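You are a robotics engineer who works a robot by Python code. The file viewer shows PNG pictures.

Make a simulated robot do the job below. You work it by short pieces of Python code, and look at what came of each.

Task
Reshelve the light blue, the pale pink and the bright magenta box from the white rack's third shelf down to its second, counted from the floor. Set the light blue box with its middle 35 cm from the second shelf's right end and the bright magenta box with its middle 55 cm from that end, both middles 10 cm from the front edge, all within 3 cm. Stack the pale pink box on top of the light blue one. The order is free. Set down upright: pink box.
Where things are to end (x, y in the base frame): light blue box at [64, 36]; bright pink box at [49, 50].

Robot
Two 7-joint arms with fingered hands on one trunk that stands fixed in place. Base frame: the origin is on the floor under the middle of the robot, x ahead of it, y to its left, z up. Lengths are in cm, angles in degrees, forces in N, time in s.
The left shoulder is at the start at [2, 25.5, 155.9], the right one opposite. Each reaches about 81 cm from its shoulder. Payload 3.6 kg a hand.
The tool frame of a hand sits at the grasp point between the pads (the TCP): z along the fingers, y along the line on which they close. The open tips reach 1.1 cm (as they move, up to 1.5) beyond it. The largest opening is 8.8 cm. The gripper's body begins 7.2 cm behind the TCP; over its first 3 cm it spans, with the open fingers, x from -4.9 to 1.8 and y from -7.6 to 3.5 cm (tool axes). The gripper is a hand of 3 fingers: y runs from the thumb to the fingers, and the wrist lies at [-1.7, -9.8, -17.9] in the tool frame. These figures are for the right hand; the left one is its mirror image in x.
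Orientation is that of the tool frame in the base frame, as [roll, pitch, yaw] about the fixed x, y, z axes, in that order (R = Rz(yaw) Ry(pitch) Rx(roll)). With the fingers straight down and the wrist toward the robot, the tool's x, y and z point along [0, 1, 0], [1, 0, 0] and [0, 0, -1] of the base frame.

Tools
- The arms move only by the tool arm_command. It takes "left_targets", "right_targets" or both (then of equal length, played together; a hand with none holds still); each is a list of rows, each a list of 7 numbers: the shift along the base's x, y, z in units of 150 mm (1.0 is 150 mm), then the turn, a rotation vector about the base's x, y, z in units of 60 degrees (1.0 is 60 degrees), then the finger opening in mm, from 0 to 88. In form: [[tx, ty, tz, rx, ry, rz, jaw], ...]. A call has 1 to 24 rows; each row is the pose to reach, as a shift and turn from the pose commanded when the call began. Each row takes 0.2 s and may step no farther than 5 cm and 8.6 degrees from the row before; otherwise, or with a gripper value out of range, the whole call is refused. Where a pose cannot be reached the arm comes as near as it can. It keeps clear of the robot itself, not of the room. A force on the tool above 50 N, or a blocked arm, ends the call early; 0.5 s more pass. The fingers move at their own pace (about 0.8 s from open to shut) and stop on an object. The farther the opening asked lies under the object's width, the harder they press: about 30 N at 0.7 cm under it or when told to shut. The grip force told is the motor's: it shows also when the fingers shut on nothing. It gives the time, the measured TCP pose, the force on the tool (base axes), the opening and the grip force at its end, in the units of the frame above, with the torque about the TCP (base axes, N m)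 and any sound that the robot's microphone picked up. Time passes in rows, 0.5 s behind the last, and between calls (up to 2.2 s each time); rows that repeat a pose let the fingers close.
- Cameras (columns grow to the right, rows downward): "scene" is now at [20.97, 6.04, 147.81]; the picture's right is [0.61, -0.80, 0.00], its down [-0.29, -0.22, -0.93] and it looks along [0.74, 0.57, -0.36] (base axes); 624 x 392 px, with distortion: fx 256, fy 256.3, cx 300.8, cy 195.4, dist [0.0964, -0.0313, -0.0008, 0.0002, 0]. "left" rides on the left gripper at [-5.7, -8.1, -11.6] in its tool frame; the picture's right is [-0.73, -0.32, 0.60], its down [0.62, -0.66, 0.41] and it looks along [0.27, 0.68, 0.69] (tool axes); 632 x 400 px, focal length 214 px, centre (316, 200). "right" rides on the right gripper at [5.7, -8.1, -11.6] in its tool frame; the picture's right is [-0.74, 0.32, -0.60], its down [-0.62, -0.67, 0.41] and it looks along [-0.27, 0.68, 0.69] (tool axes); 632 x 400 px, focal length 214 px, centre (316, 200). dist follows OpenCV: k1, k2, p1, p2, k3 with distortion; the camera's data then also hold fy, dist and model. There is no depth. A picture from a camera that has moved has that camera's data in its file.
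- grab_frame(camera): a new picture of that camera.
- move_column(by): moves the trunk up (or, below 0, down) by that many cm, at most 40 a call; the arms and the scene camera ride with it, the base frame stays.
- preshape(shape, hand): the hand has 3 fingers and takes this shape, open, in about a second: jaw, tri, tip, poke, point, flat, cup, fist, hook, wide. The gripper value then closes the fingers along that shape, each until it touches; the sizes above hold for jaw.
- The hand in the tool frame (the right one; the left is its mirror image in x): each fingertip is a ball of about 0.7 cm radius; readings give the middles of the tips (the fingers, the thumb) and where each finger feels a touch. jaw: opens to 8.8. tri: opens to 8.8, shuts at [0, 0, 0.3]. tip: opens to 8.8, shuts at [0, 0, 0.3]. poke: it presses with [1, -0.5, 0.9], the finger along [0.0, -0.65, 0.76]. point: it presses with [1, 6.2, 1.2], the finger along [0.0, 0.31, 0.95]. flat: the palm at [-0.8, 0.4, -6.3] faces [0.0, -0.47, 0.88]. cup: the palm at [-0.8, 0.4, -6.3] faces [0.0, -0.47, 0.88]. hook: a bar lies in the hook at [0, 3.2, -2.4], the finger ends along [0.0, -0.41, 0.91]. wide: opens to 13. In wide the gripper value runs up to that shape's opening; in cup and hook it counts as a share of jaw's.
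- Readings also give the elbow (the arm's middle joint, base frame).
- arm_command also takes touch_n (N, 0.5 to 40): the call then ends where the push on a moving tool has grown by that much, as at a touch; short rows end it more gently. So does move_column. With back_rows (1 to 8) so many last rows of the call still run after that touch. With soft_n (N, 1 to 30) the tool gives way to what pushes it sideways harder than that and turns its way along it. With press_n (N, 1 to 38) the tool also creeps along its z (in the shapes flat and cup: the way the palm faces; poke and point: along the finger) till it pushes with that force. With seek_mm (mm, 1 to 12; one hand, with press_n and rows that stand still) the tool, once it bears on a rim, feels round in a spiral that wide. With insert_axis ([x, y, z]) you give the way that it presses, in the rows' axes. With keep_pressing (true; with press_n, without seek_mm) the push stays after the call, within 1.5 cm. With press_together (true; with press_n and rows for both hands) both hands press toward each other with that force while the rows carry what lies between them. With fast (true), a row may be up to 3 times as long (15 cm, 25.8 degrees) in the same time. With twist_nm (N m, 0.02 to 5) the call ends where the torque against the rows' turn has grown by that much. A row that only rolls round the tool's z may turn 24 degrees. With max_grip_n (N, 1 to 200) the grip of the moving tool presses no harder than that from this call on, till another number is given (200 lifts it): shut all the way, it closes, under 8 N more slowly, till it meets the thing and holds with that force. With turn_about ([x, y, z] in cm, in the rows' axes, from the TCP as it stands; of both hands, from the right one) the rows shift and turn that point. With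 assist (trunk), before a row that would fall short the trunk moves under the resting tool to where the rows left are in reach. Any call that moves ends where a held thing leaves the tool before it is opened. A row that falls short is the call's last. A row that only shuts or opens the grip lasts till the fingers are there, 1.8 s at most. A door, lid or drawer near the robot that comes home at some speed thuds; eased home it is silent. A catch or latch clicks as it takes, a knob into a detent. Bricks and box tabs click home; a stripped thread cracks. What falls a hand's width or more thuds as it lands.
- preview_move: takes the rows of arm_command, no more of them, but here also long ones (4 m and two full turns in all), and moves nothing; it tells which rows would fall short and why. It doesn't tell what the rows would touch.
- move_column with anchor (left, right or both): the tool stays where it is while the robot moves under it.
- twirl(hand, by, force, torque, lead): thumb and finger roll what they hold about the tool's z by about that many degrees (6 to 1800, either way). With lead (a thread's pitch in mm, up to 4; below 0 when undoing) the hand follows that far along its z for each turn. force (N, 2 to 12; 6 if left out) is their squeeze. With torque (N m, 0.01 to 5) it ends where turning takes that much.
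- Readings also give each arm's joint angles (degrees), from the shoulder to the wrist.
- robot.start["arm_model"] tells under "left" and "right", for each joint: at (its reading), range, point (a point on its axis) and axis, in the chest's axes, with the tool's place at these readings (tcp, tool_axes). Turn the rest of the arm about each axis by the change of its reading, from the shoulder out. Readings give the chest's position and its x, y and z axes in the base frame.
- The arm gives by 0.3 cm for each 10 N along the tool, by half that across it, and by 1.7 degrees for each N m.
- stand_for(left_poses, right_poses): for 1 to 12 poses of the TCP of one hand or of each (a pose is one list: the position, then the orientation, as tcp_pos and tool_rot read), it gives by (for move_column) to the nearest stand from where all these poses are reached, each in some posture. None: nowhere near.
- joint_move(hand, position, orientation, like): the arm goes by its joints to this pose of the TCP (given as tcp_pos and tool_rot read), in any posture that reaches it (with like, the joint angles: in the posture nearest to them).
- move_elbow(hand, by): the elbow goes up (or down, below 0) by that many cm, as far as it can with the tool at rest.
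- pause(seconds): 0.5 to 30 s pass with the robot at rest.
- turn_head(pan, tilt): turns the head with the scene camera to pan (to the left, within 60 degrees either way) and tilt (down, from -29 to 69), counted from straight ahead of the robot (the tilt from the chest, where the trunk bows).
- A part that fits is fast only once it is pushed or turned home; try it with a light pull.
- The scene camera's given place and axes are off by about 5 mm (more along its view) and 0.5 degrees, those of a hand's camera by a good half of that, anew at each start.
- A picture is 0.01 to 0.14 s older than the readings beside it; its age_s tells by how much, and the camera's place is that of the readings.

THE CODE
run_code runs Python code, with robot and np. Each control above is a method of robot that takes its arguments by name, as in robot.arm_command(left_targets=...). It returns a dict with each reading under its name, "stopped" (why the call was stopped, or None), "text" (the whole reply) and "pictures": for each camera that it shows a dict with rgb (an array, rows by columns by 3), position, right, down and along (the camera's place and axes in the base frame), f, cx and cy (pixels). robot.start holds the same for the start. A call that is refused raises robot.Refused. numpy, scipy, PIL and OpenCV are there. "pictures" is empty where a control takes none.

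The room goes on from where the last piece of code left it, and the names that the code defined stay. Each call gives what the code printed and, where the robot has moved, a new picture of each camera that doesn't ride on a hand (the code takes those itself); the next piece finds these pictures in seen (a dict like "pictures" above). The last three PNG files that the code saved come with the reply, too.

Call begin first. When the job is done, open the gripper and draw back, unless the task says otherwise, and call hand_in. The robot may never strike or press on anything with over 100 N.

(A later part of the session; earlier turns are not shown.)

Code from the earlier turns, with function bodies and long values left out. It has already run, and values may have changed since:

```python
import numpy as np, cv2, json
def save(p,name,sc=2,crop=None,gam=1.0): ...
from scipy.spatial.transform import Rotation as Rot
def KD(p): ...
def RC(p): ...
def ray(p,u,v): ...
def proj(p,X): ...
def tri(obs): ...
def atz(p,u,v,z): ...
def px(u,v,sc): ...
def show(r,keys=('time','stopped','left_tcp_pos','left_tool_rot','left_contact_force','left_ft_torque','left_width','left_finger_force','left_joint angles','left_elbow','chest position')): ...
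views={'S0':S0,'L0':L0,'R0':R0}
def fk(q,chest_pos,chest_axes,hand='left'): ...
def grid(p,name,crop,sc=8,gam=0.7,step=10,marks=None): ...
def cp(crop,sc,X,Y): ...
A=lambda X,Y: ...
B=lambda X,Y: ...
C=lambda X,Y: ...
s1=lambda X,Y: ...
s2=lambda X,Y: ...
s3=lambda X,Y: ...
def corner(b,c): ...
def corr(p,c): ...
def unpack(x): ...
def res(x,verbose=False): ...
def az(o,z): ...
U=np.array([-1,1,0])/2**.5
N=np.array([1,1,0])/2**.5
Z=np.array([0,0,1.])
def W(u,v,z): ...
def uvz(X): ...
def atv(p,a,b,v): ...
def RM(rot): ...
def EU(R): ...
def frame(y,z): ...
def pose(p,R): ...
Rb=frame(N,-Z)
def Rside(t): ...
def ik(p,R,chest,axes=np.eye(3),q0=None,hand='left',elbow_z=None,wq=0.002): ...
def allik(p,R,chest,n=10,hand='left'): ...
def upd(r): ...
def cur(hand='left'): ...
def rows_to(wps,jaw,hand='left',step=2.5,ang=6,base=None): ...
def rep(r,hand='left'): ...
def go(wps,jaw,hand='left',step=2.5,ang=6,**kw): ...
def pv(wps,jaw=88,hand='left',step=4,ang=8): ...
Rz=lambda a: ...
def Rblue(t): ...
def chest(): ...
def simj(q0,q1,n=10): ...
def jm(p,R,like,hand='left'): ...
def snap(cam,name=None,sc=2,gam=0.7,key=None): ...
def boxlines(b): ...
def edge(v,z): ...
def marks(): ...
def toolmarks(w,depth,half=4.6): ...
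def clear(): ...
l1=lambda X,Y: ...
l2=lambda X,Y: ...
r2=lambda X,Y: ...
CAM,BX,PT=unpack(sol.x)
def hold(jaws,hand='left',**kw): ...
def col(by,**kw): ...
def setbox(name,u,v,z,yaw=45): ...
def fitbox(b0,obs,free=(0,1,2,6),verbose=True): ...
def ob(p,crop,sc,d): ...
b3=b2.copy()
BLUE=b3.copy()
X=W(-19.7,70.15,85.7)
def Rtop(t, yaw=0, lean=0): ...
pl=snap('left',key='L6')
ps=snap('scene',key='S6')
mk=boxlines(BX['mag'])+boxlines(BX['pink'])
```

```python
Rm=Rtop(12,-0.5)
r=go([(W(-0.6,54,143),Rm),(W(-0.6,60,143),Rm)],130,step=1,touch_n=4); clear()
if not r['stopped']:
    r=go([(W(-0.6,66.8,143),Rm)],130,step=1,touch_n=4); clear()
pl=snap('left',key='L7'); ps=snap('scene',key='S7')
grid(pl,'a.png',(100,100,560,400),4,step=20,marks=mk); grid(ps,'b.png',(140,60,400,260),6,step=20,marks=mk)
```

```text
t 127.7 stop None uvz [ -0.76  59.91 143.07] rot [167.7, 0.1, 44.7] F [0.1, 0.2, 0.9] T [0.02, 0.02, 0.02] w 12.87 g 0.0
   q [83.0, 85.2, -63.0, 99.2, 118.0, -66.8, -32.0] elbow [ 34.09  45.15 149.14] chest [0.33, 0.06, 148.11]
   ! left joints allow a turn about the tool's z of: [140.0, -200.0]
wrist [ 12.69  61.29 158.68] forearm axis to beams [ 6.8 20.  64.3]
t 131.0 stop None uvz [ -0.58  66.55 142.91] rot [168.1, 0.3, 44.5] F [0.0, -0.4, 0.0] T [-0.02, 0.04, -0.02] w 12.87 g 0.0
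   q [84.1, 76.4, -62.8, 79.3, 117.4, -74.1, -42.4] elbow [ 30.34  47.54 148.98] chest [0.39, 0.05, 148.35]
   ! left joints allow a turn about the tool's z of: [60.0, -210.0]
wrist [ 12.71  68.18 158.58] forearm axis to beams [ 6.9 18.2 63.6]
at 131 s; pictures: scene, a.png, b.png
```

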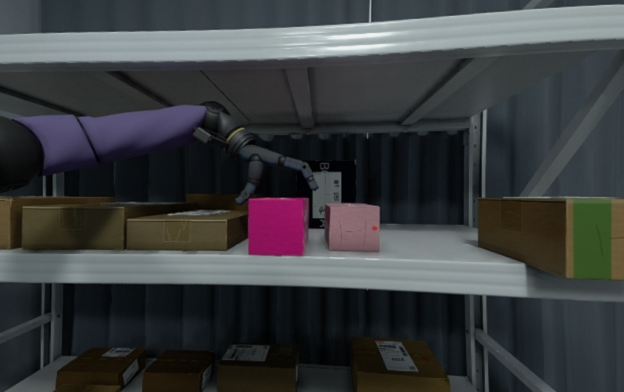

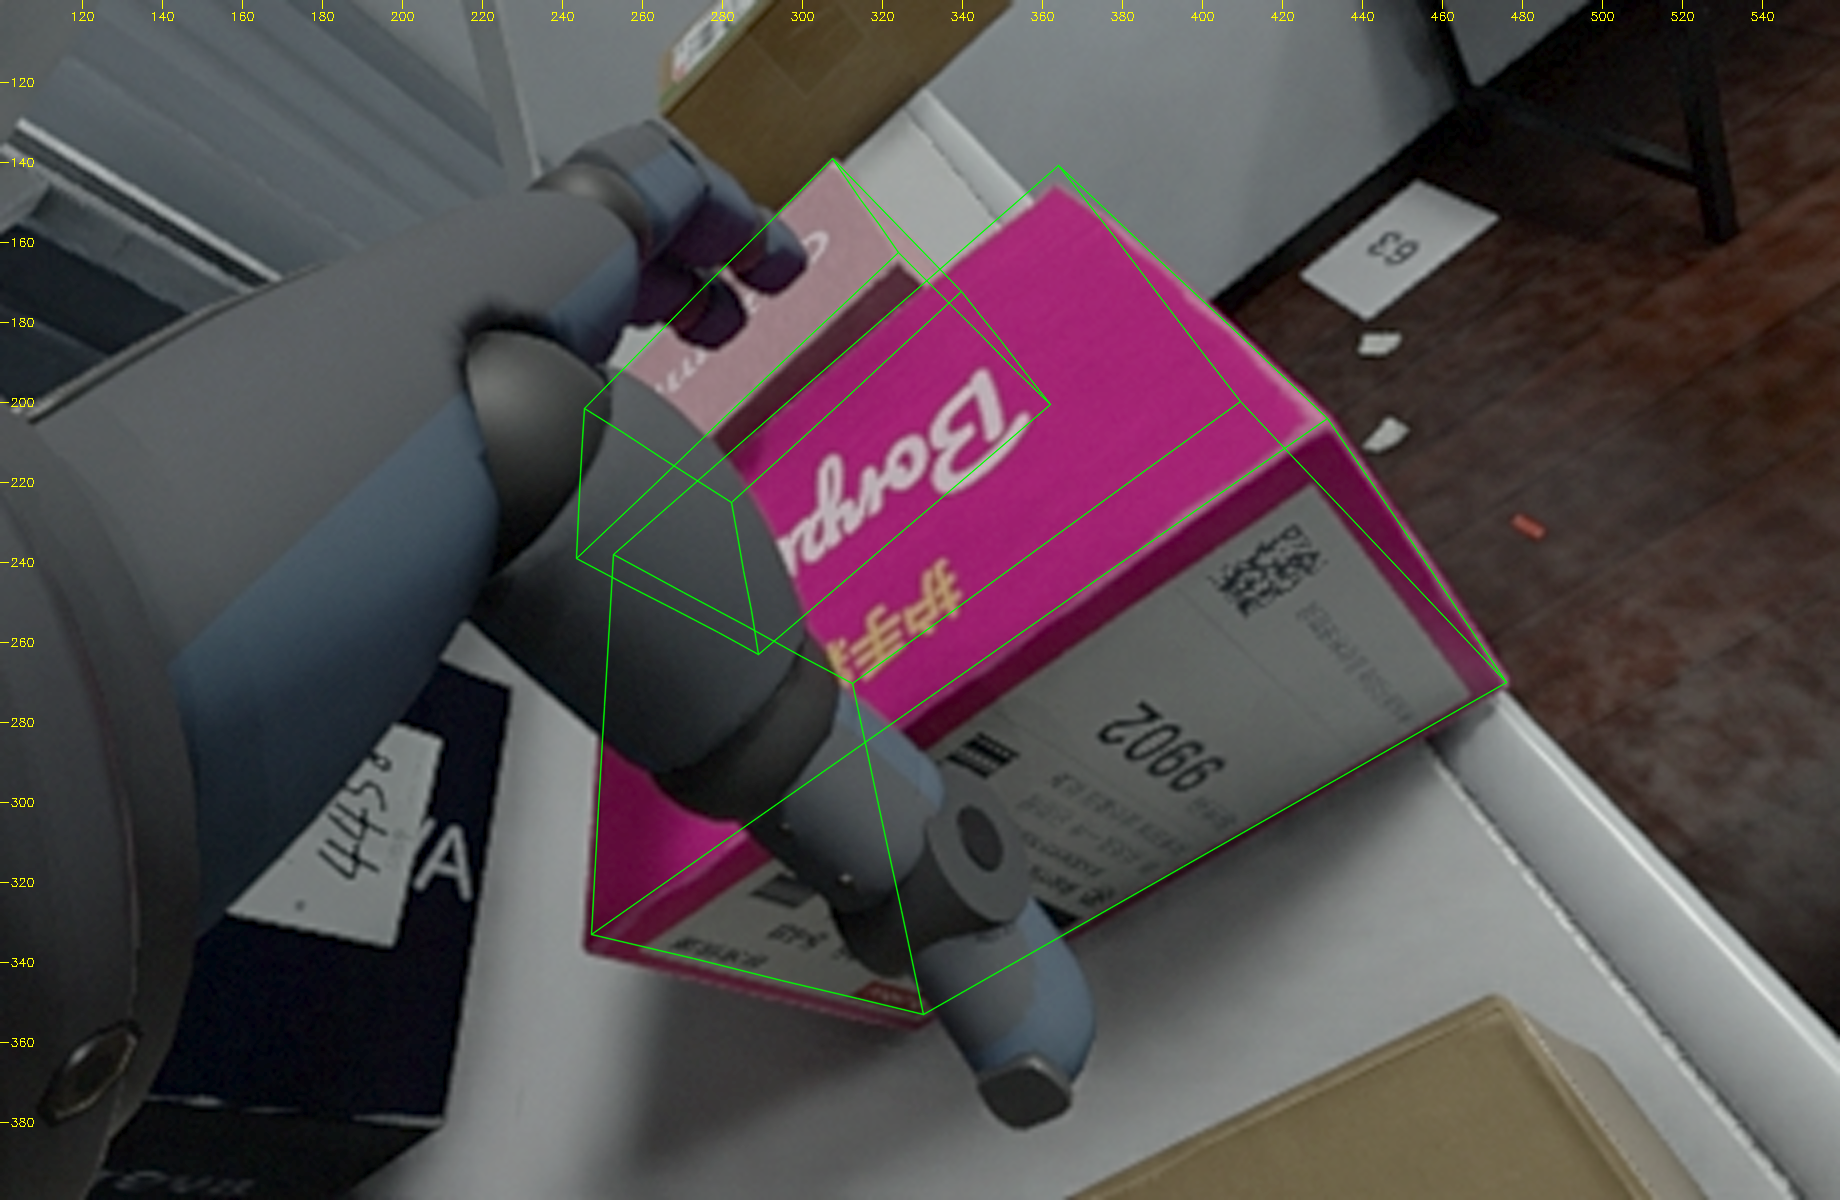

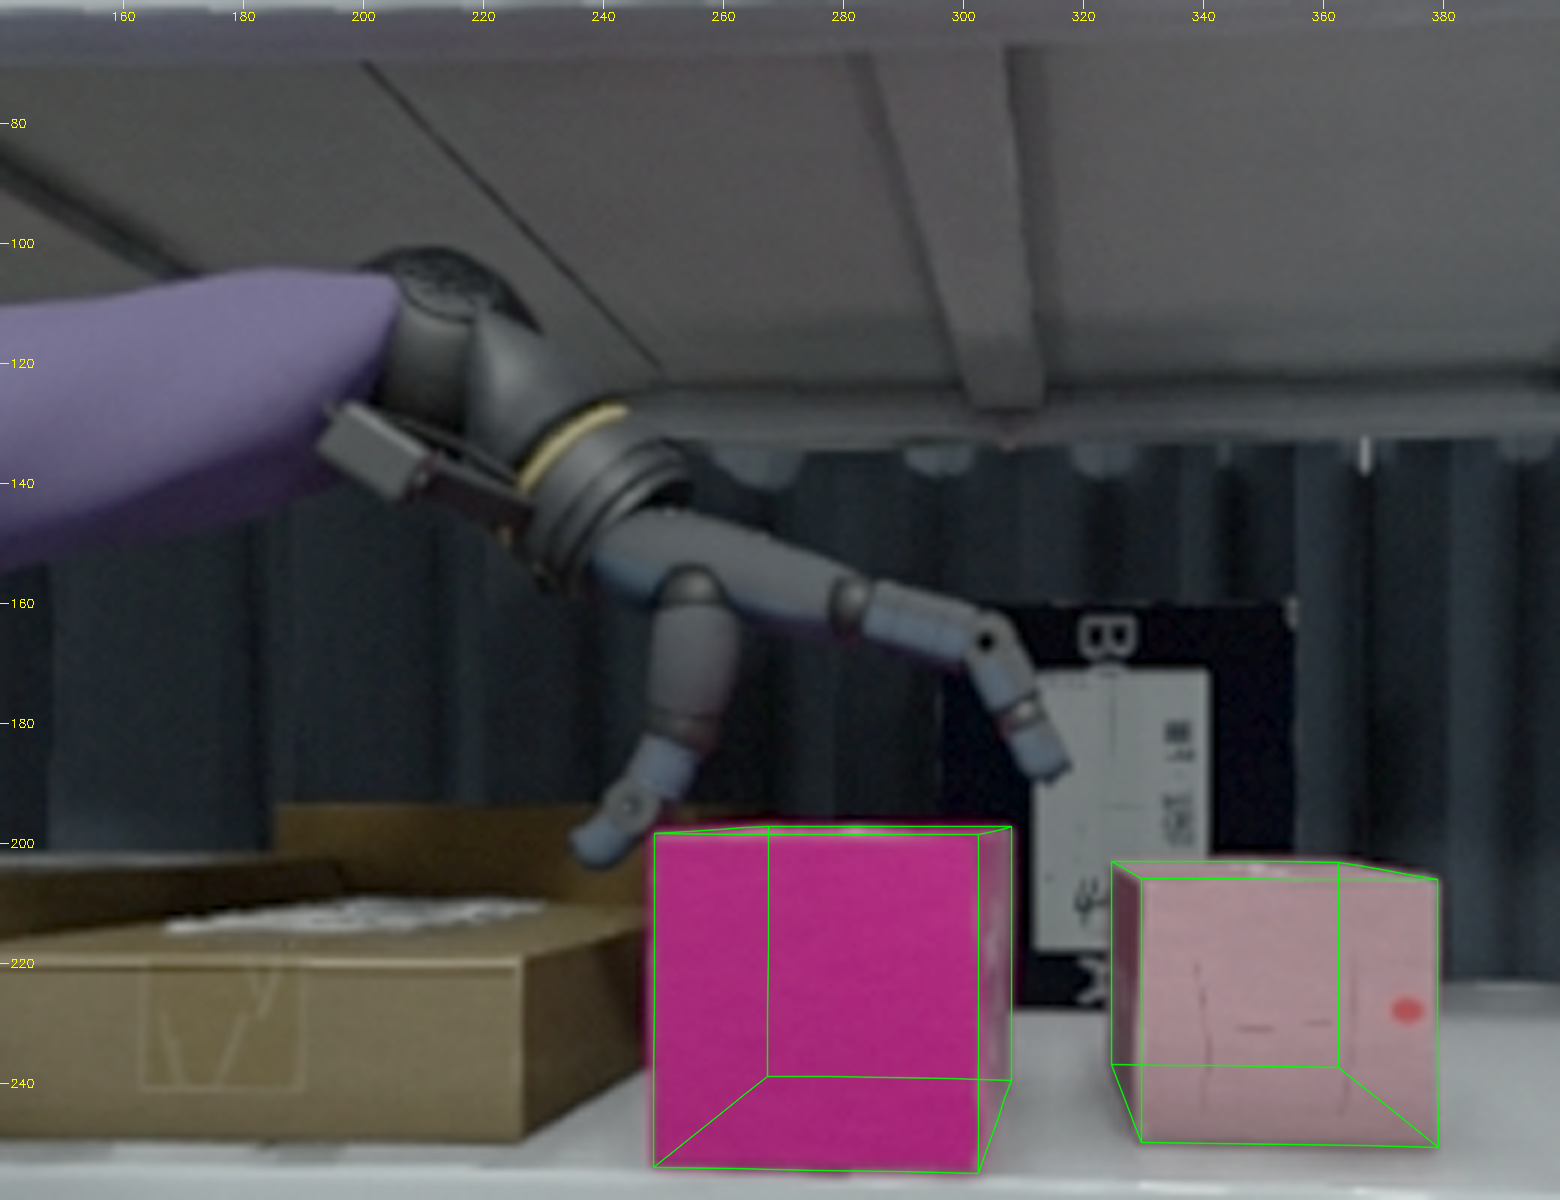

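```python
r=go([(W(-0.65,66.95,142.7),Rm),(W(-0.65,66.95,140.7),Rm)],130,step=0.5,touch_n=3); clear()
r=hold([122,115,108,100,90,80,70,70,70],max_grip_n=18)
ps=snap('scene'); grid(ps,'b.png',(200,120,360,260),9,step=20,marks=mk)
pl=snap('left'); grid(pl,'a.png',(160,80,560,400),3,step=20,marks=mk)
```

```text
t 133.2 stop None uvz [ -0.65  67.08 140.7 ] rot [168.3, -0.2, 44.0] F [-0.4, 0.6, -0.5] T [-0.01, -0.01, 0.02] w 12.87 g 0.1
   q [81.0, 76.8, -63.1, 79.3, 118.2, -71.5, -45.4] elbow [ 30.8   47.5  148.26] chest [0.4, 0.04, 148.35]
   ! left joints allow a turn about the tool's z of: [60.0, -220.0]
wrist [ 12.63  68.57 156.44] forearm axis to beams [ 9.1 17.3 63.2]
t 136.2 stop None uvz [ -0.72  67.1  141.3 ] rot [167.5, -0.1, 43.9] F [3.0, -1.5, 6.1] T [-0.14, -0.11, -0.03] w 10.24 g 17.9
   q [81.0, 76.9, -62.8, 79.2, 118.8, -71.2, -45.5] elbow [ 30.84  47.42 148.23] chest [0.5, -0.11, 148.47]
   ! left_touch: [[-0.95, 5.22, -1.03], [0.92, 5.09, -1.14], [-0.1, -3.75, -2.95]]
   ! left joints allow a turn about the tool's z of: [60.0, -220.0]
   tips [[-0.99, 5.52, -0.09], [0.95, 5.56, -0.12], [0.03, -5.09, 0.02]]
at 136 s; pictures: scene, b.png, a.png
```

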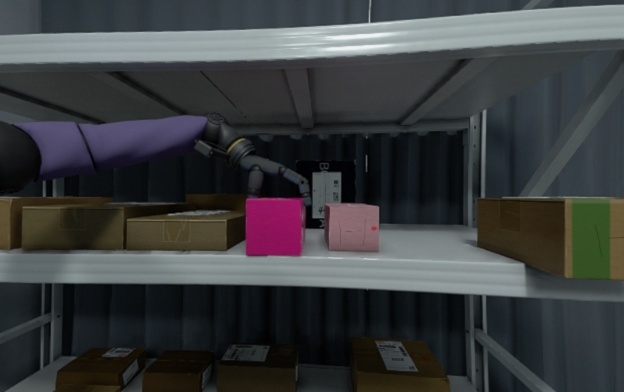

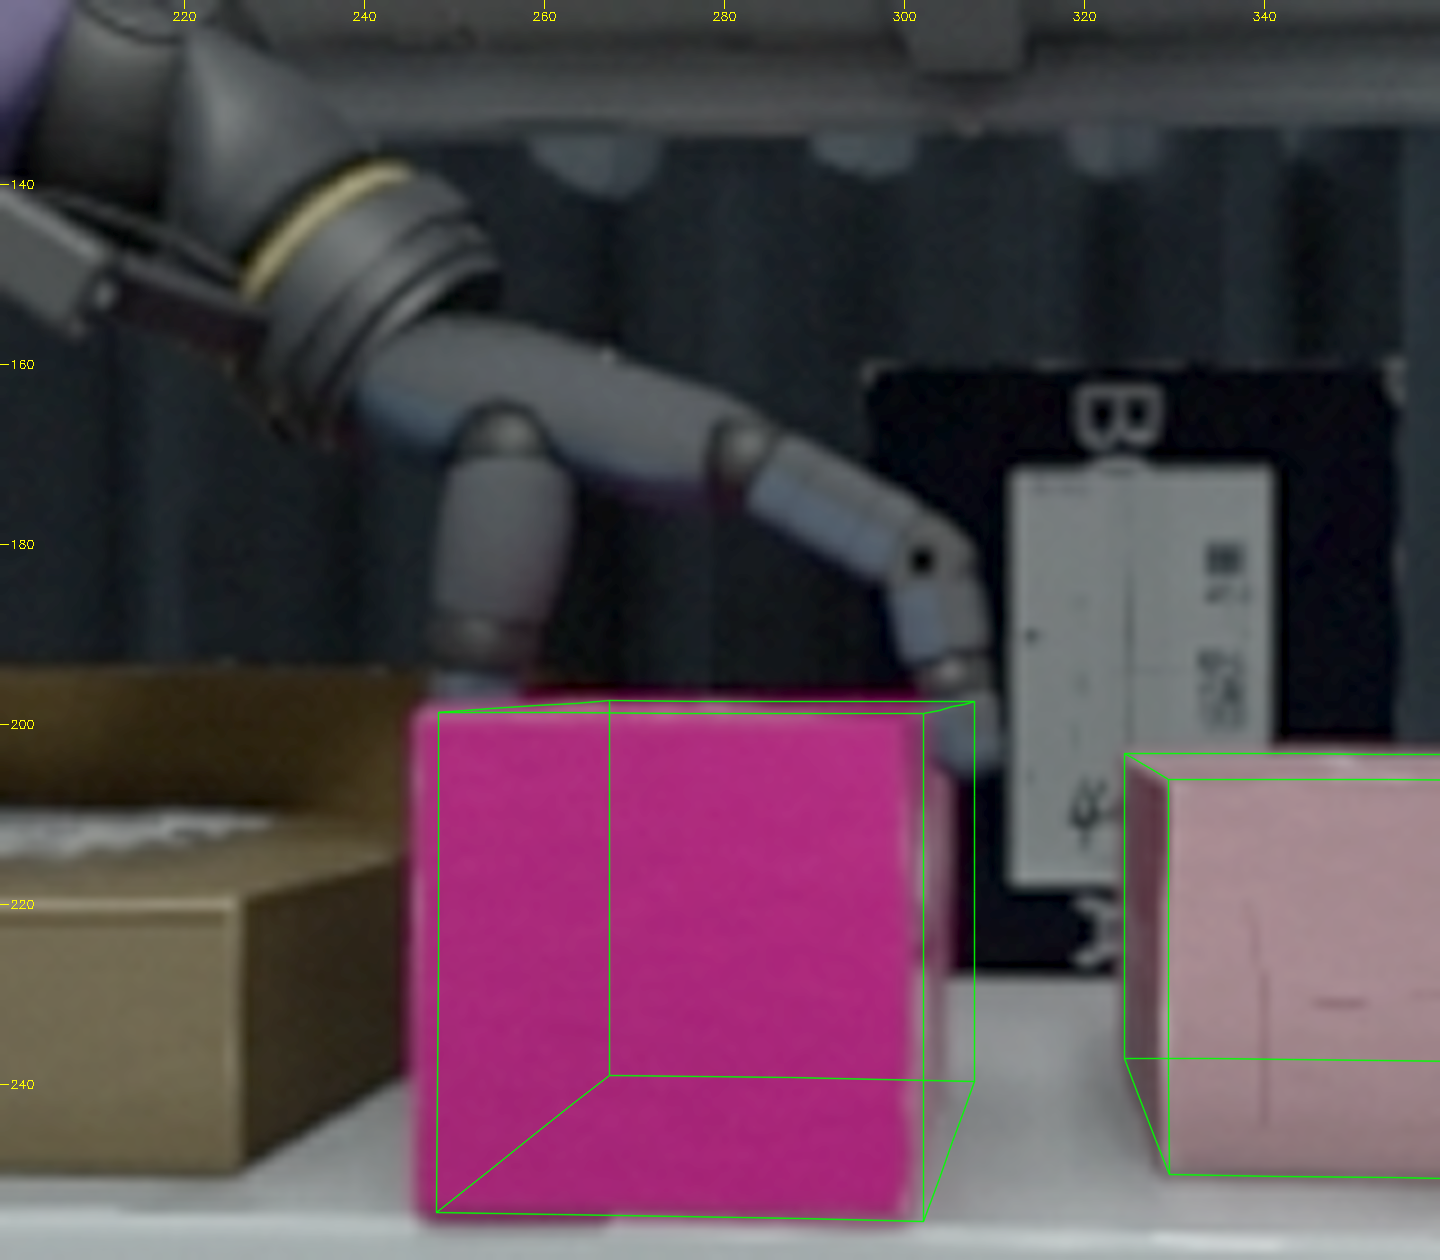

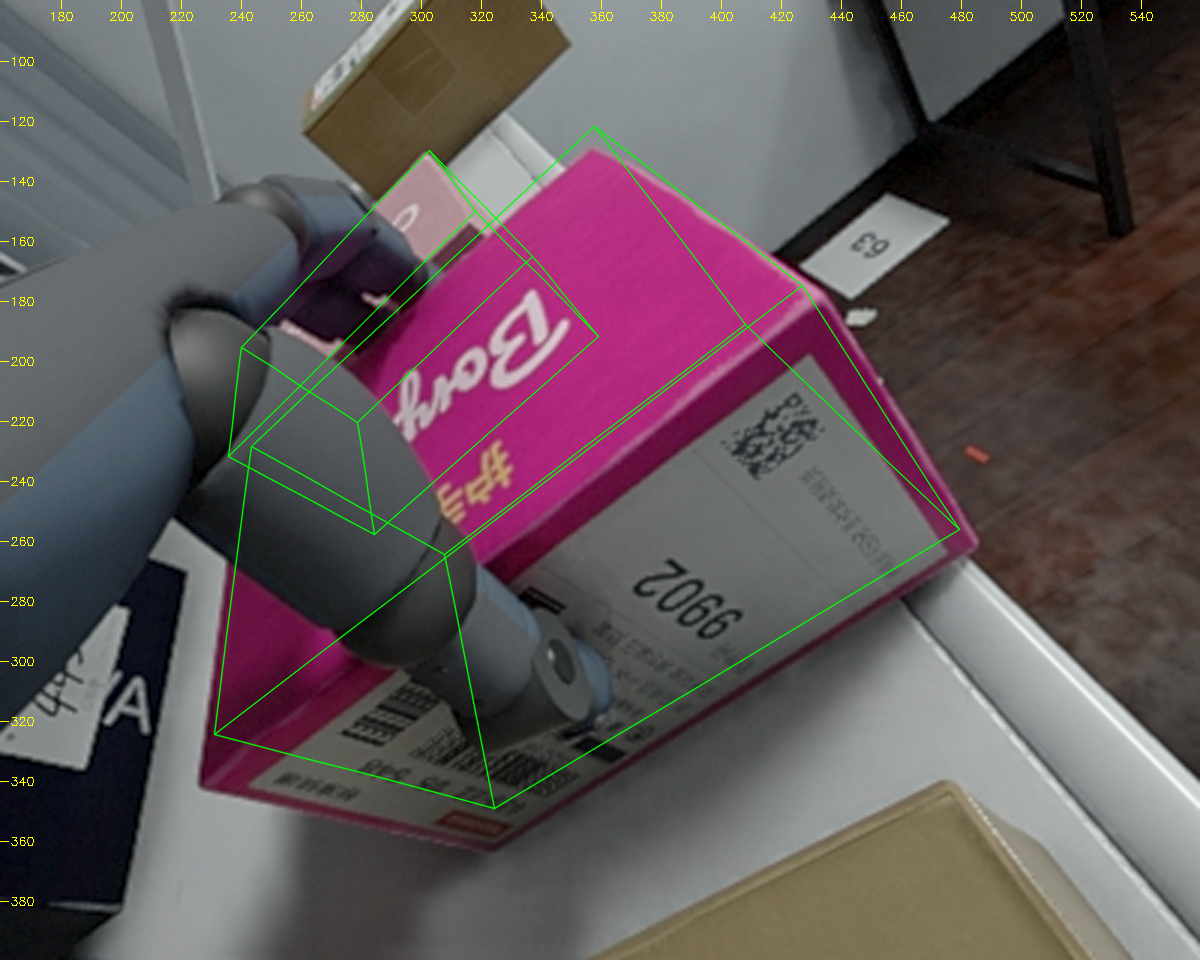

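```python
def watch(n=2,sec=2.0):
    for i in range(n):
        r=upd(robot.pause(seconds=sec)); print(r['time'],'w',r['left_width'],'g',r['left_finger_force'],r.get('left_touch'),'F',r.get('left_mean force',r['left_contact_force']),r['left_ft_torque'],r['left_fingertips'])
    return r
p,R=cur()
r=go([(p+[0,0,1.6],R)],70,step=0.3)
r=watch(3); clear()
ps=snap('scene'); grid(ps,'b.png',(200,120,360,260),7,step=20,marks=mk)
pl=snap('left',key='Lm'); grid(pl,'a.png',(160,80,560,400),3,step=20)
```

```text
t 137.9 stop None uvz [ -0.54  67.08 142.3 ] rot [168.2, 0.0, 44.0] F [-0.3, 0.3, -3.0] T [0.03, -0.01, -0.03] w 9.55 g 18.4
   q [82.7, 76.0, -62.0, 78.3, 117.4, -73.8, -44.1] elbow [ 30.19  47.86 148.66] chest [0.53, 0.1, 148.56]
   ! left_touch: [[-1.1, 5.01, -0.77], [0.91, 4.96, -0.74], [-0.29, -3.94, -2.84]]
   ! left joints allow a turn about the tool's z of: [60.0, -210.0]
139.9 w 8.5 g 18.3 [[-1.0, 5.13, -0.66], [0.92, 5.04, -0.66], [-0.2, -3.82, -2.71]] F [-0.09, -0.07, -2.9] [0.04, 0.02, -0.01] [[-0.98, 5.63, 0.15], [0.92, 5.61, 0.06], [-0.09, -5.08, 0.04]]
141.9 w 8.49 g 18.1 [[-1.04, 5.25, -0.8], [0.87, 5.19, -0.84], [-0.02, -4.41, 0.26]] F [0.08, 0.0, -3.07] [0.01, 0.0, -0.03] [[-0.98, 5.63, 0.15], [0.92, 5.61, 0.06], [-0.09, -5.0, 0.09]]
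143.9 w 8.51 g 18.2 [[-1.0, 5.09, -0.71], [0.93, 5.14, -0.84], [-0.17, -3.76, -2.84]] F [0.0, -0.11, -2.89] [-0.02, 0.02, 0.02] [[-0.98, 5.63, 0.15], [0.92, 5.61, 0.06], [-0.02, -4.97, 0.03]]
wrist [ 12.57  68.66 158.25] forearm axis to beams [ 7.3 18.  63.6]
at 144 s; pictures: scene, b.png, a.png
```

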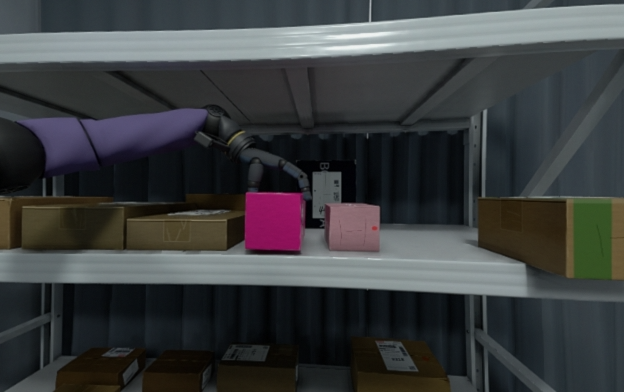

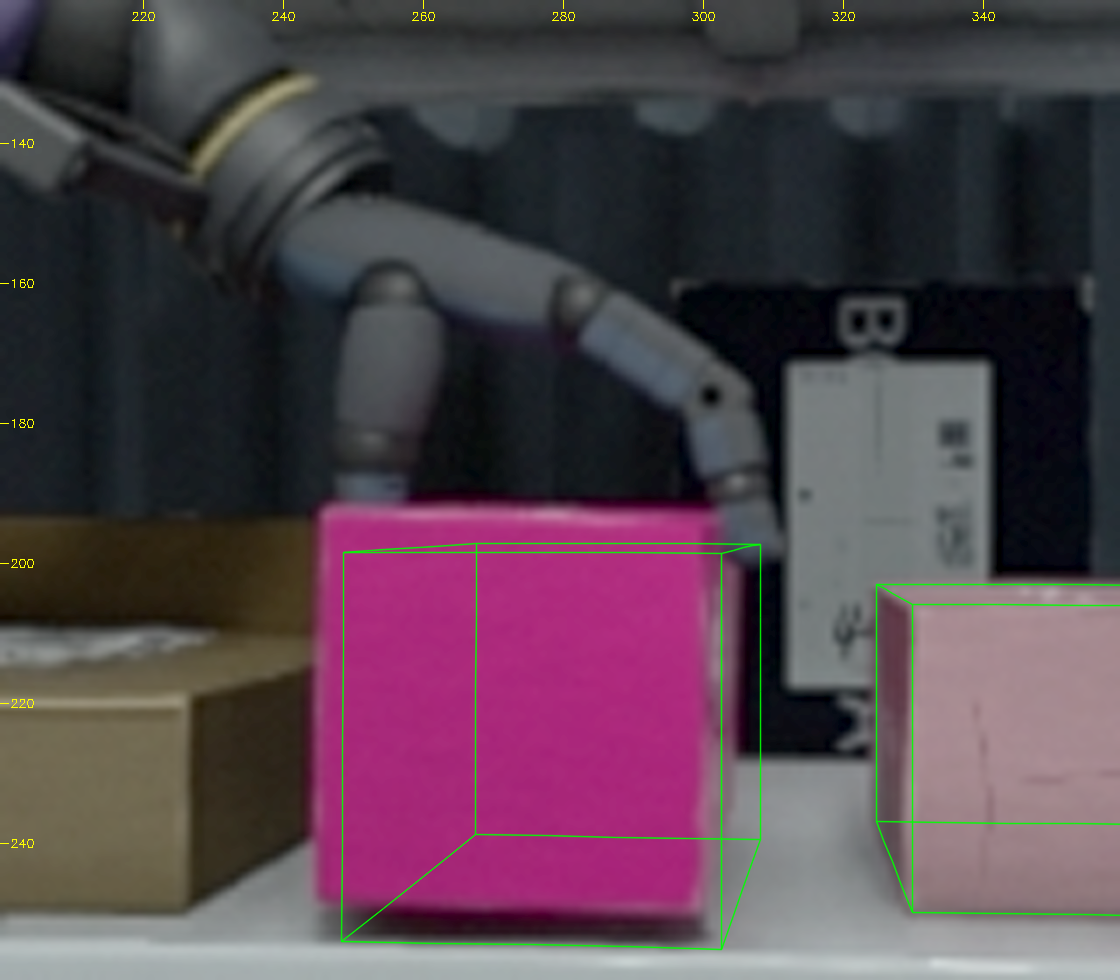

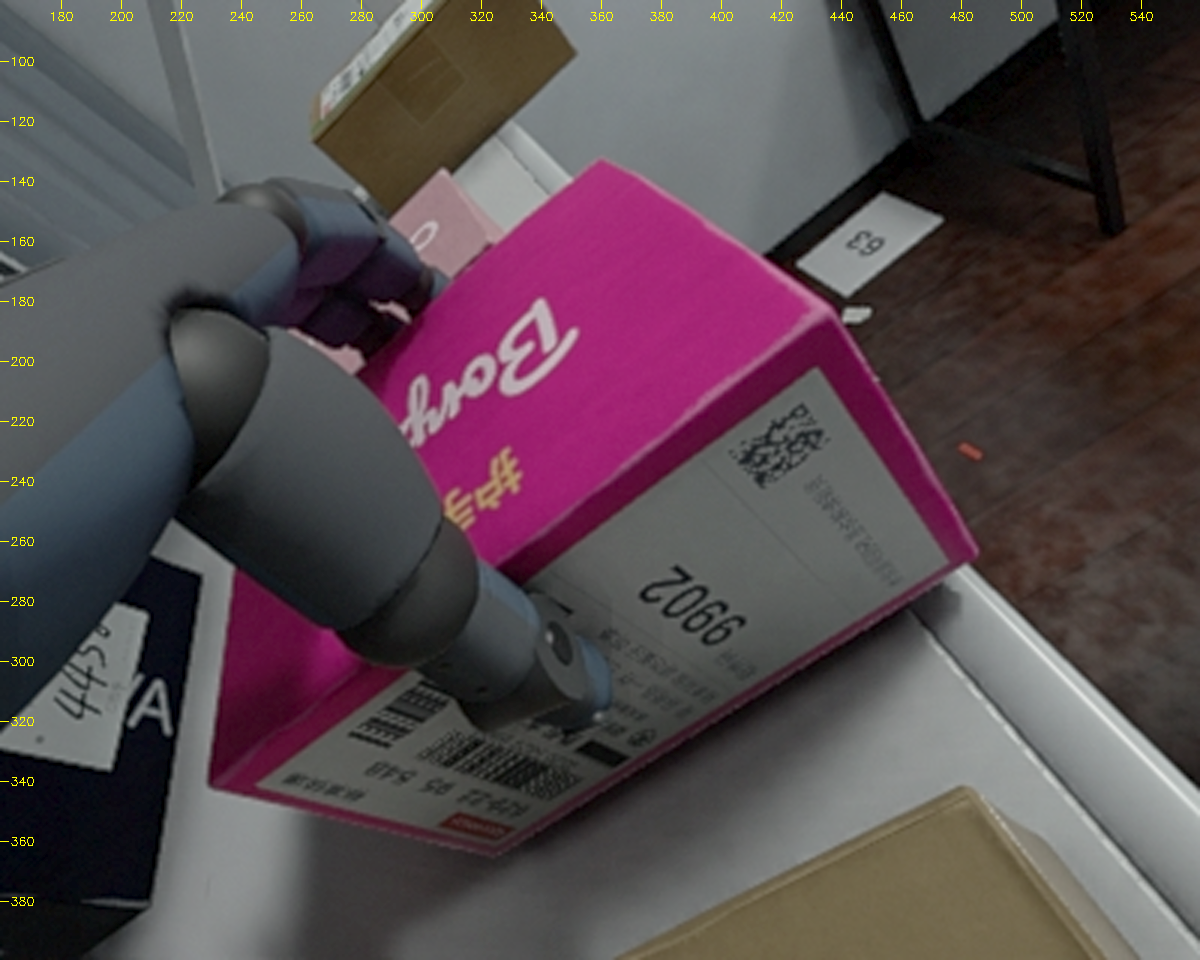

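```python
p,R=cur()
r=go([(p-[0,0,1.3],R)],70,step=0.2,touch_n=3)
r=hold([95,105,112,120,128,128])
Rm=Rtop(8,-1)
r=go([(W(-0.25,67.05,141.2),Rm),(W(-0.25,67.05,140.1),Rm)],128,step=0.3,ang=1.5,touch_n=3)
ps=snap('scene'); grid(ps,'b.png',(200,120,360,260),7,step=20)
pl=snap('left'); grid(pl,'a.png',(160,80,560,400),3,step=20,marks=mk)
```

```text
t 146.0 stop stopped in row 7 (left hand): the force on the tool changed by as much as was asked; the commanded pose now lies on the row's line, as far along as the tool got uvz [ -0.61  67.16 141.62] rot [168.1, -0.1, 44.0] F [1.2, -1.1, -1.9] T [-0.07, -0.06, 0.01] w 8.52 g 18.2
   q [81.2, 76.4, -62.0, 78.9, 117.9, -72.4, -44.8] elbow [ 30.76  47.62 148.11] chest [0.51, 0.08, 148.56]
   ! left_touch: [[-0.95, 5.08, -0.81], [0.87, 5.1, -0.78], [-0.17, -3.8, -2.73]]
   ! left joints allow a turn about the tool's z of: [60.0, -210.0]
   ! stopped in row 7 (left hand): the force on the tool changed by as much as was asked; the commanded pose now lies on the row's line, as far along as the tool got
t 148.7 stop None uvz [ -0.62  67.18 141.61] rot [168.2, -0.1, 44.0] F [0.3, -0.2, 0.3] T [0.01, -0.01, 0.01] w 12.79 g 0.0
   q [81.3, 76.3, -62.1, 78.9, 117.7, -72.4, -44.7] elbow [ 30.76  47.62 148.11] chest [0.51, 0.07, 148.56]
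   ! left joints allow a turn about the tool's z of: [60.0, -210.0]
   tips [[-1.01, 7.31, -0.96], [0.98, 7.21, -1.0], [0.01, -7.02, -1.18]]
t 151.0 stop stopped in row 7 (left hand): the force on the tool changed by as much as was asked; the commanded pose now lies on the row's line, as far along as the tool got uvz [ -0.21  66.93 139.99] rot [171.8, -0.1, 44.1] F [0.3, 1.1, 1.1] T [0.02, 0.06, 0.0] w 12.94 g 0.0
   q [80.8, 76.1, -62.8, 79.7, 115.0, -73.6, -43.6] elbow [ 30.48  47.38 148.25] chest [0.5, 0.08, 148.56]
   ! left_touch: [-, -, [0.08, -3.11, -3.76]]
   ! left joints allow a turn about the tool's z of: [60.0, -210.0]
   ! stopped in row 7 (left hand): the force on the tool changed by as much as was asked; the commanded pose now lies on the row's line, as far along as the tool got
at 151 s; pictures: scene, b.png, a.png
```

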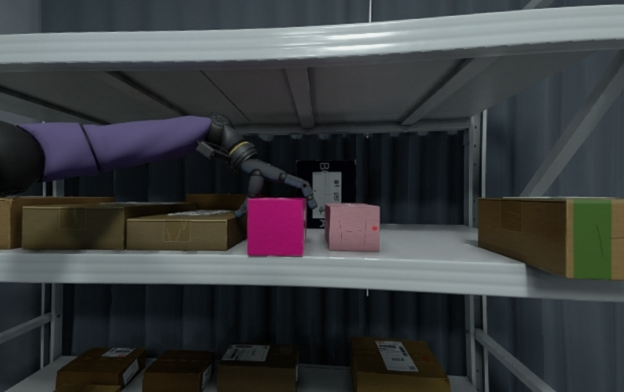

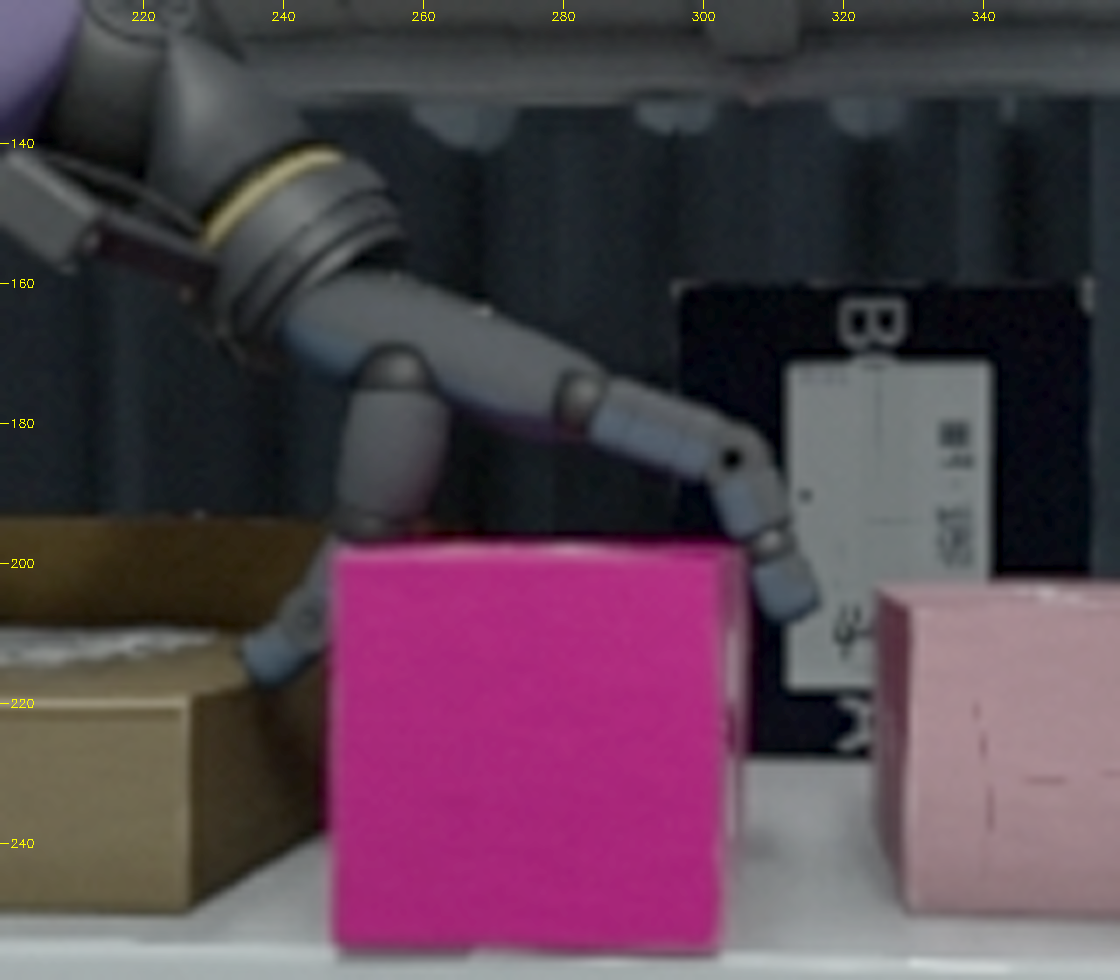

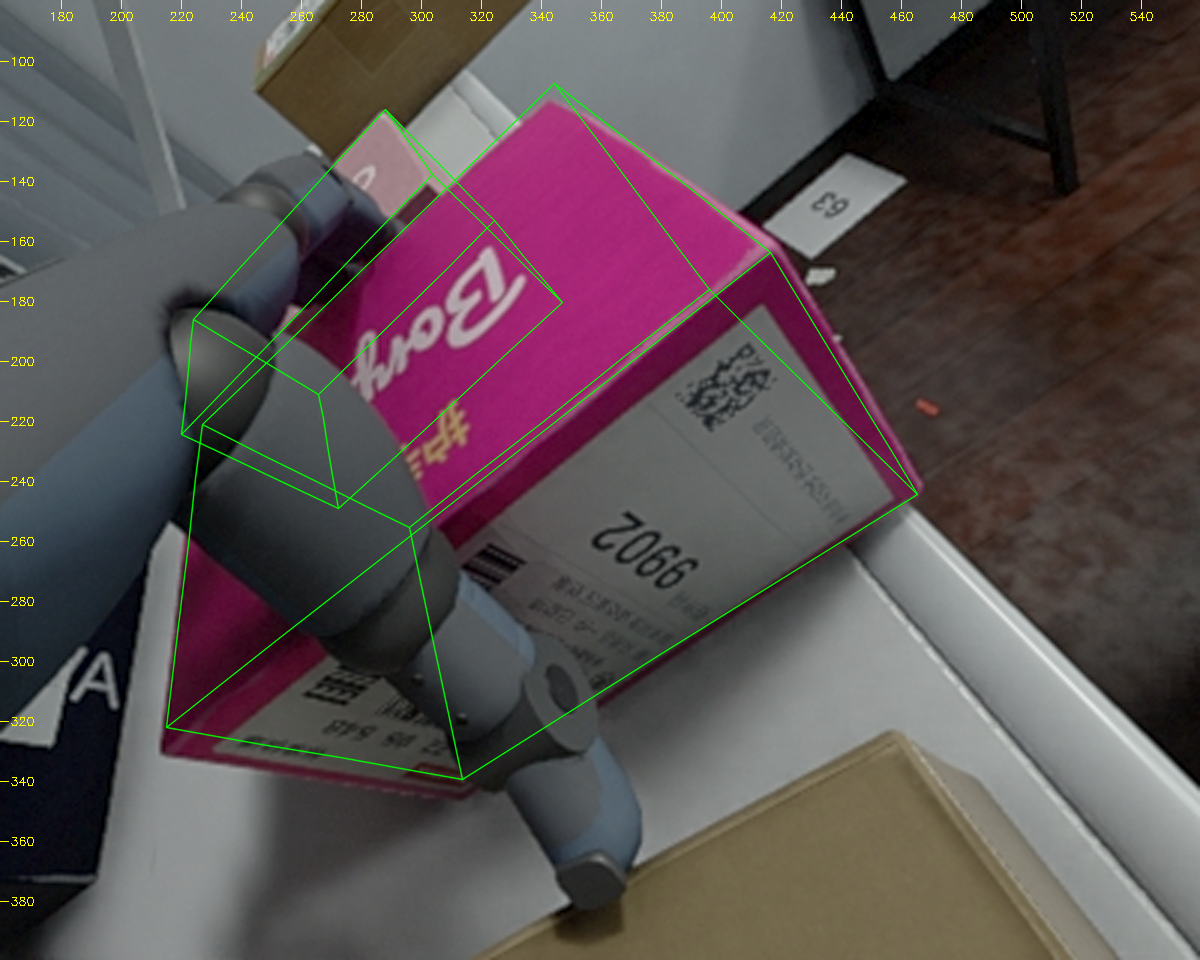

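```python
r=go([(W(-0.3,67.0,140.3),Rm)],128,step=0.3)
r=hold([122,115,108,100,90,80,70,70,70],max_grip_n=18)
p,R=cur()
r=go([(p+[0,0,1.4],Rm)],70,step=0.3)
r=watch(3); clear()
ps=snap('scene'); grid(ps,'b.png',(200,120,360,260),7,step=20)
pl=snap('left',key='Lm'); grid(pl,'a.png',(160,80,560,400),3,step=20)
```

```text
t 151.7 stop None uvz [ -0.52  67.07 140.25] rot [171.9, 0.0, 44.1] F [-0.3, 0.2, 0.1] T [0.02, -0.02, -0.05] w 12.8 g 0.1
   q [81.2, 75.7, -62.6, 79.3, 114.7, -74.2, -43.2] elbow [ 30.17  48.08 148.22] chest [0.51, 0.06, 148.56]
   ! left joints allow a turn about the tool's z of: [60.0, -210.0]
t 154.2 stop None uvz [ -0.49  66.84 140.64] rot [171.2, -0.1, 44.0] F [3.4, -1.1, 7.3] T [-0.18, -0.12, -0.07] w 10.77 g 18.0
   q [81.4, 75.7, -62.3, 79.2, 115.1, -74.1, -43.3] elbow [ 29.95  47.92 148.11] chest [0.52, -0.1, 148.37]
   ! left_touch: [[-0.95, 5.29, -1.78], [0.85, 5.24, -1.82], [-0.02, -3.69, -3.19]]
   ! left joints allow a turn about the tool's z of: [60.0, -210.0]
   tips [[-1.03, 5.96, -0.28], [0.98, 5.91, -0.28], [0.09, -5.24, -0.07]]
t 155.7 stop None uvz [ -0.52  67.01 141.53] rot [172.9, 0.3, 44.0] F [0.0, 0.3, -2.6] T [0.01, -0.02, -0.04] w 10.12 g 18.2
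   q [83.2, 74.3, -62.0, 77.8, 113.3, -77.4, -41.9] elbow [ 29.59  48.07 148.58] chest [0.44, 0.07, 148.49]
   ! left_touch: [[-0.96, 5.1, -1.57], [0.93, 4.95, -1.56], [-0.17, -3.99, -2.82]]
   ! left joints allow a turn about the tool's z of: [60.0, -200.0]
157.7 w 10.06 g 17.7 [[-1.01, 5.11, -1.47], [0.95, 5.05, -1.45], [-0.1, -3.87, -2.84]] F [0.02, 0.07, -2.79] [0.01, 0.01, 0.01] [[-1.02, 5.65, -0.03], [1.04, 5.72, -0.13], [0.03, -5.04, 0.04]]
159.7 w 10.06 g 18.2 [[-1.06, 5.1, -1.51], [0.91, 5.01, -1.52], [-0.06, -3.87, -2.82]] F [0.06, -0.05, -2.83] [0.0, -0.01, 0.01] [[-1.02, 5.65, -0.03], [1.04, 5.72, -0.13], [0.03, -5.04, 0.04]]
161.7 w 10.06 g 17.9 [[-0.98, 5.07, -1.58], [0.94, 5.05, -1.55], [-0.12, -3.88, -2.8]] F [0.06, 0.07, -2.85] [0.0, -0.01, 0.02] [[-1.02, 5.65, -0.03], [1.04, 5.72, -0.13], [0.03, -5.04, 0.04]]
wrist [ 11.51  68.67 158.27] forearm axis to beams [ 7.2 17.8 63.4]
at 162 s; pictures: scene, b.png, a.png
```

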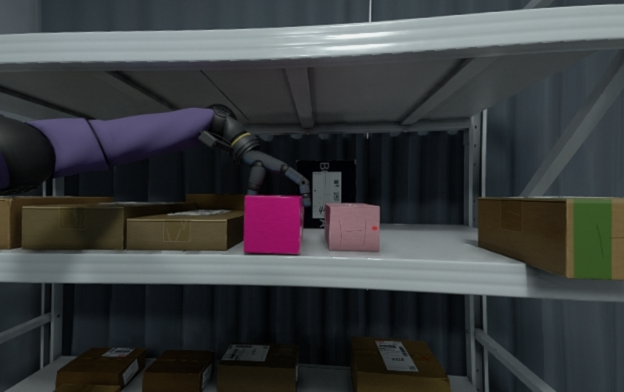

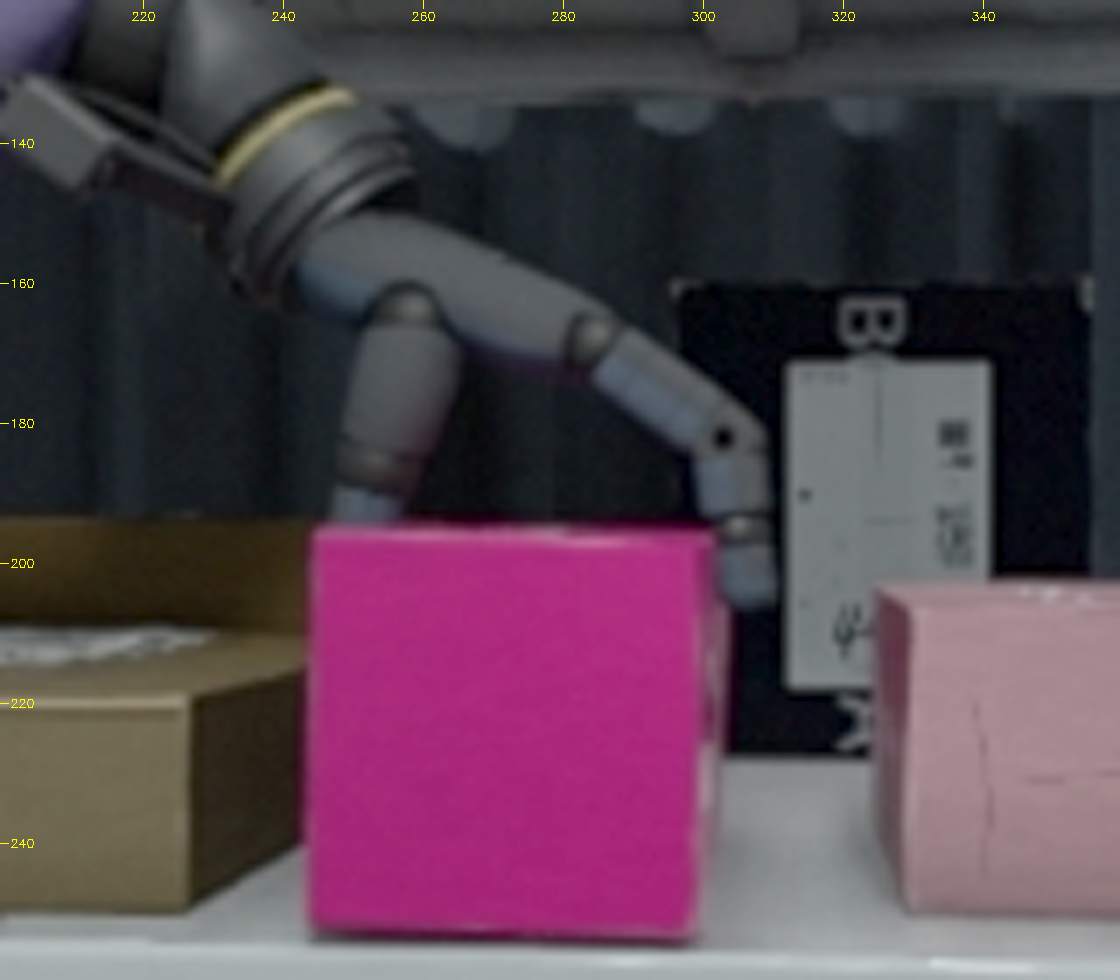

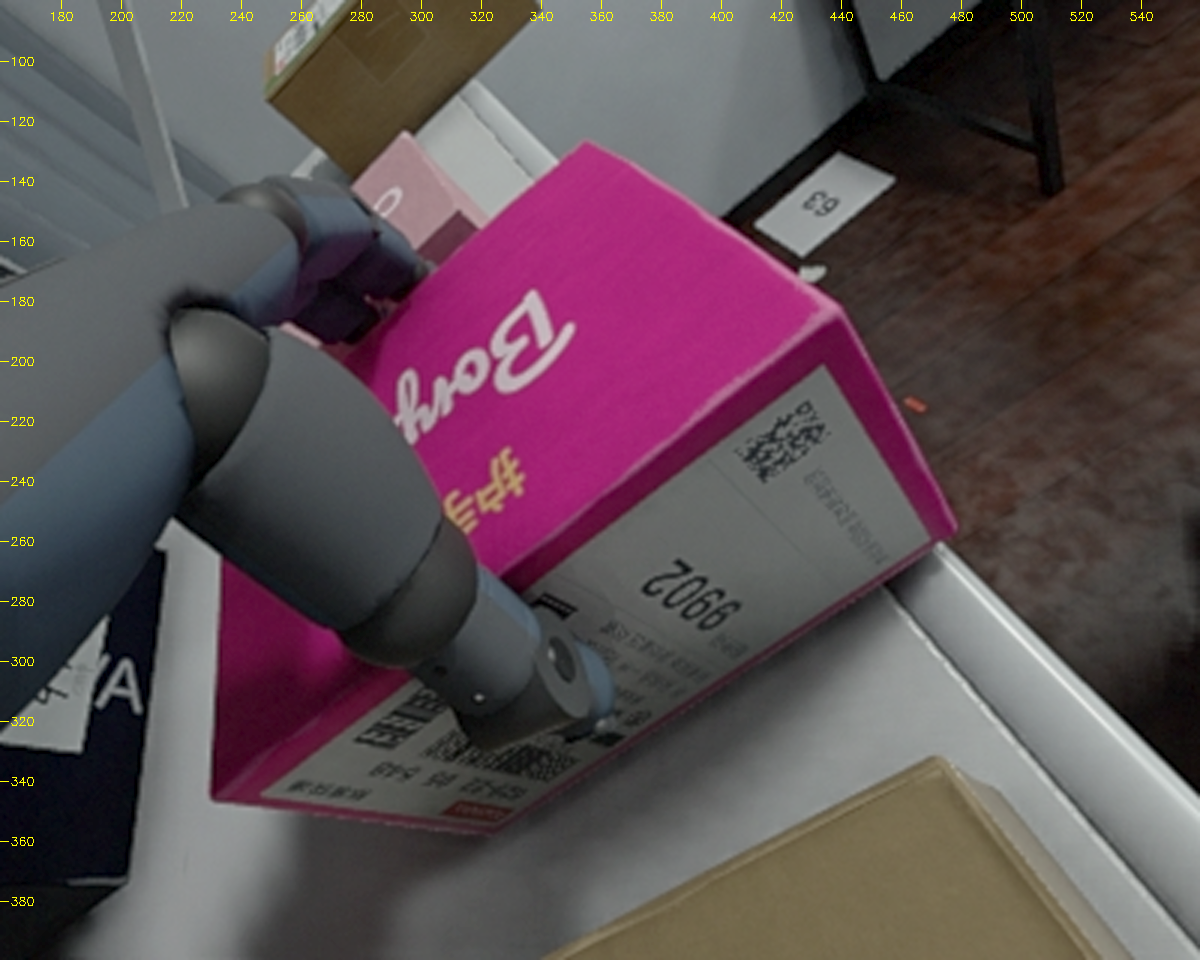

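```python
p,R=cur()
r=go([(p+[0,0,0.6],R)],70,step=0.3)
p,R=cur()
wp=[(p+N*d,R) for d in (1.5,0,1.5,0,1.5,0,1.5,0)]
r=go(wp,70,step=0.8)
r=watch(3,6.0); clear()
pl2=snap('left',key='Lm2')
a=cv2.cvtColor(views['Lm']['rgb'],cv2.COLOR_RGB2GRAY).astype(np.float32); b=cv2.cvtColor(views['Lm2']['rgb'],cv2.COLOR_RGB2GRAY).astype(np.float32)
def shift(pa,pb,roi):
    x0,y0,x1,y1=roi
    a=cv2.cvtColor(pa['rgb'],cv2.COLOR_RGB2GRAY).astype(np.float32)[y0:y1,x0:x1]; b=cv2.cvtColor(pb['rgb'],cv2.COLOR_RGB2GRAY).astype(np.float32)[y0:y1,x0:x1]
    return np.round(cv2.phaseCorrelate(a,b,cv2.createHanningWindow((x1-x0,y1-y0),cv2.CV_32F))[0],2)
print(shift(views['Lm'],pl2,(380,200,450,270)),shift(views['Lm'],pl2,(305,170,365,230)))
```

```text
t 162.6 stop None uvz [ -0.38  67.12 142.3 ] rot [172.8, 0.3, 44.0] F [-0.8, -0.2, -2.1] T [0.0, -0.01, 0.0] w 10.09 g 17.9
   q [84.2, 73.9, -61.5, 77.3, 112.9, -78.6, -41.4] elbow [ 29.15  47.96 148.68] chest [0.45, 0.08, 148.49]
   ! left_touch: [[-1.06, 5.11, -1.49], [0.9, 5.0, -1.47], [-0.05, -3.95, -2.84]]
   ! left joints allow a turn about the tool's z of: [50.0, -200.0]
t 166.2 stop None uvz [ -0.3   67.05 142.3 ] rot [172.8, 0.3, 44.0] F [0.4, 0.1, -2.8] T [0.01, -0.02, 0.0] w 10.1 g 17.9
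   q [83.0, 73.8, -59.9, 77.4, 112.5, -78.9, -41.3] elbow [ 29.08  48.14 148.46] chest [0.43, 0.08, 148.49]
   ! left_touch: [[-1.04, 5.08, -1.58], [0.93, 5.07, -1.5], [-0.03, -3.89, -2.79]]
   ! left joints allow a turn about the tool's z of: [50.0, -200.0]
172.2 w 10.08 g 17.9 [[-0.96, 5.16, -1.38], [0.89, 5.11, -1.49], [-0.15, -4.05, -2.85]] F [0.03, 0.03, -2.97] [0.02, -0.01, 0.02] [[-1.02, 5.73, -0.08], [0.99, 5.56, -0.05], [-0.02, -5.09, -0.02]]
178.2 w 10.09 g 18.1 [[-0.93, 5.07, -1.55], [0.89, 4.98, -1.54], [-0.09, -3.99, -2.78]] F [0.03, 0.07, -2.93] [0.03, -0.01, 0.01] [[-1.02, 5.73, -0.08], [0.99, 5.56, -0.05], [-0.02, -5.09, -0.02]]
184.2 w 10.08 g 17.7 [[-0.96, 5.03, -1.39], [0.92, 5.06, -1.53], [-0.13, -4.02, -2.82]] F [0.02, -0.01, -2.94] [0.01, -0.01, 0.02] [[-1.02, 5.73, -0.08], [0.99, 5.56, -0.05], [-0.02, -5.09, -0.02]]
wrist [ 11.64  68.66 159.1 ] forearm axis to beams [ 6.4 17.9 63.4]
[0.34 0.01] [0.04 0.19]
at 184 s; pictures: scene
```

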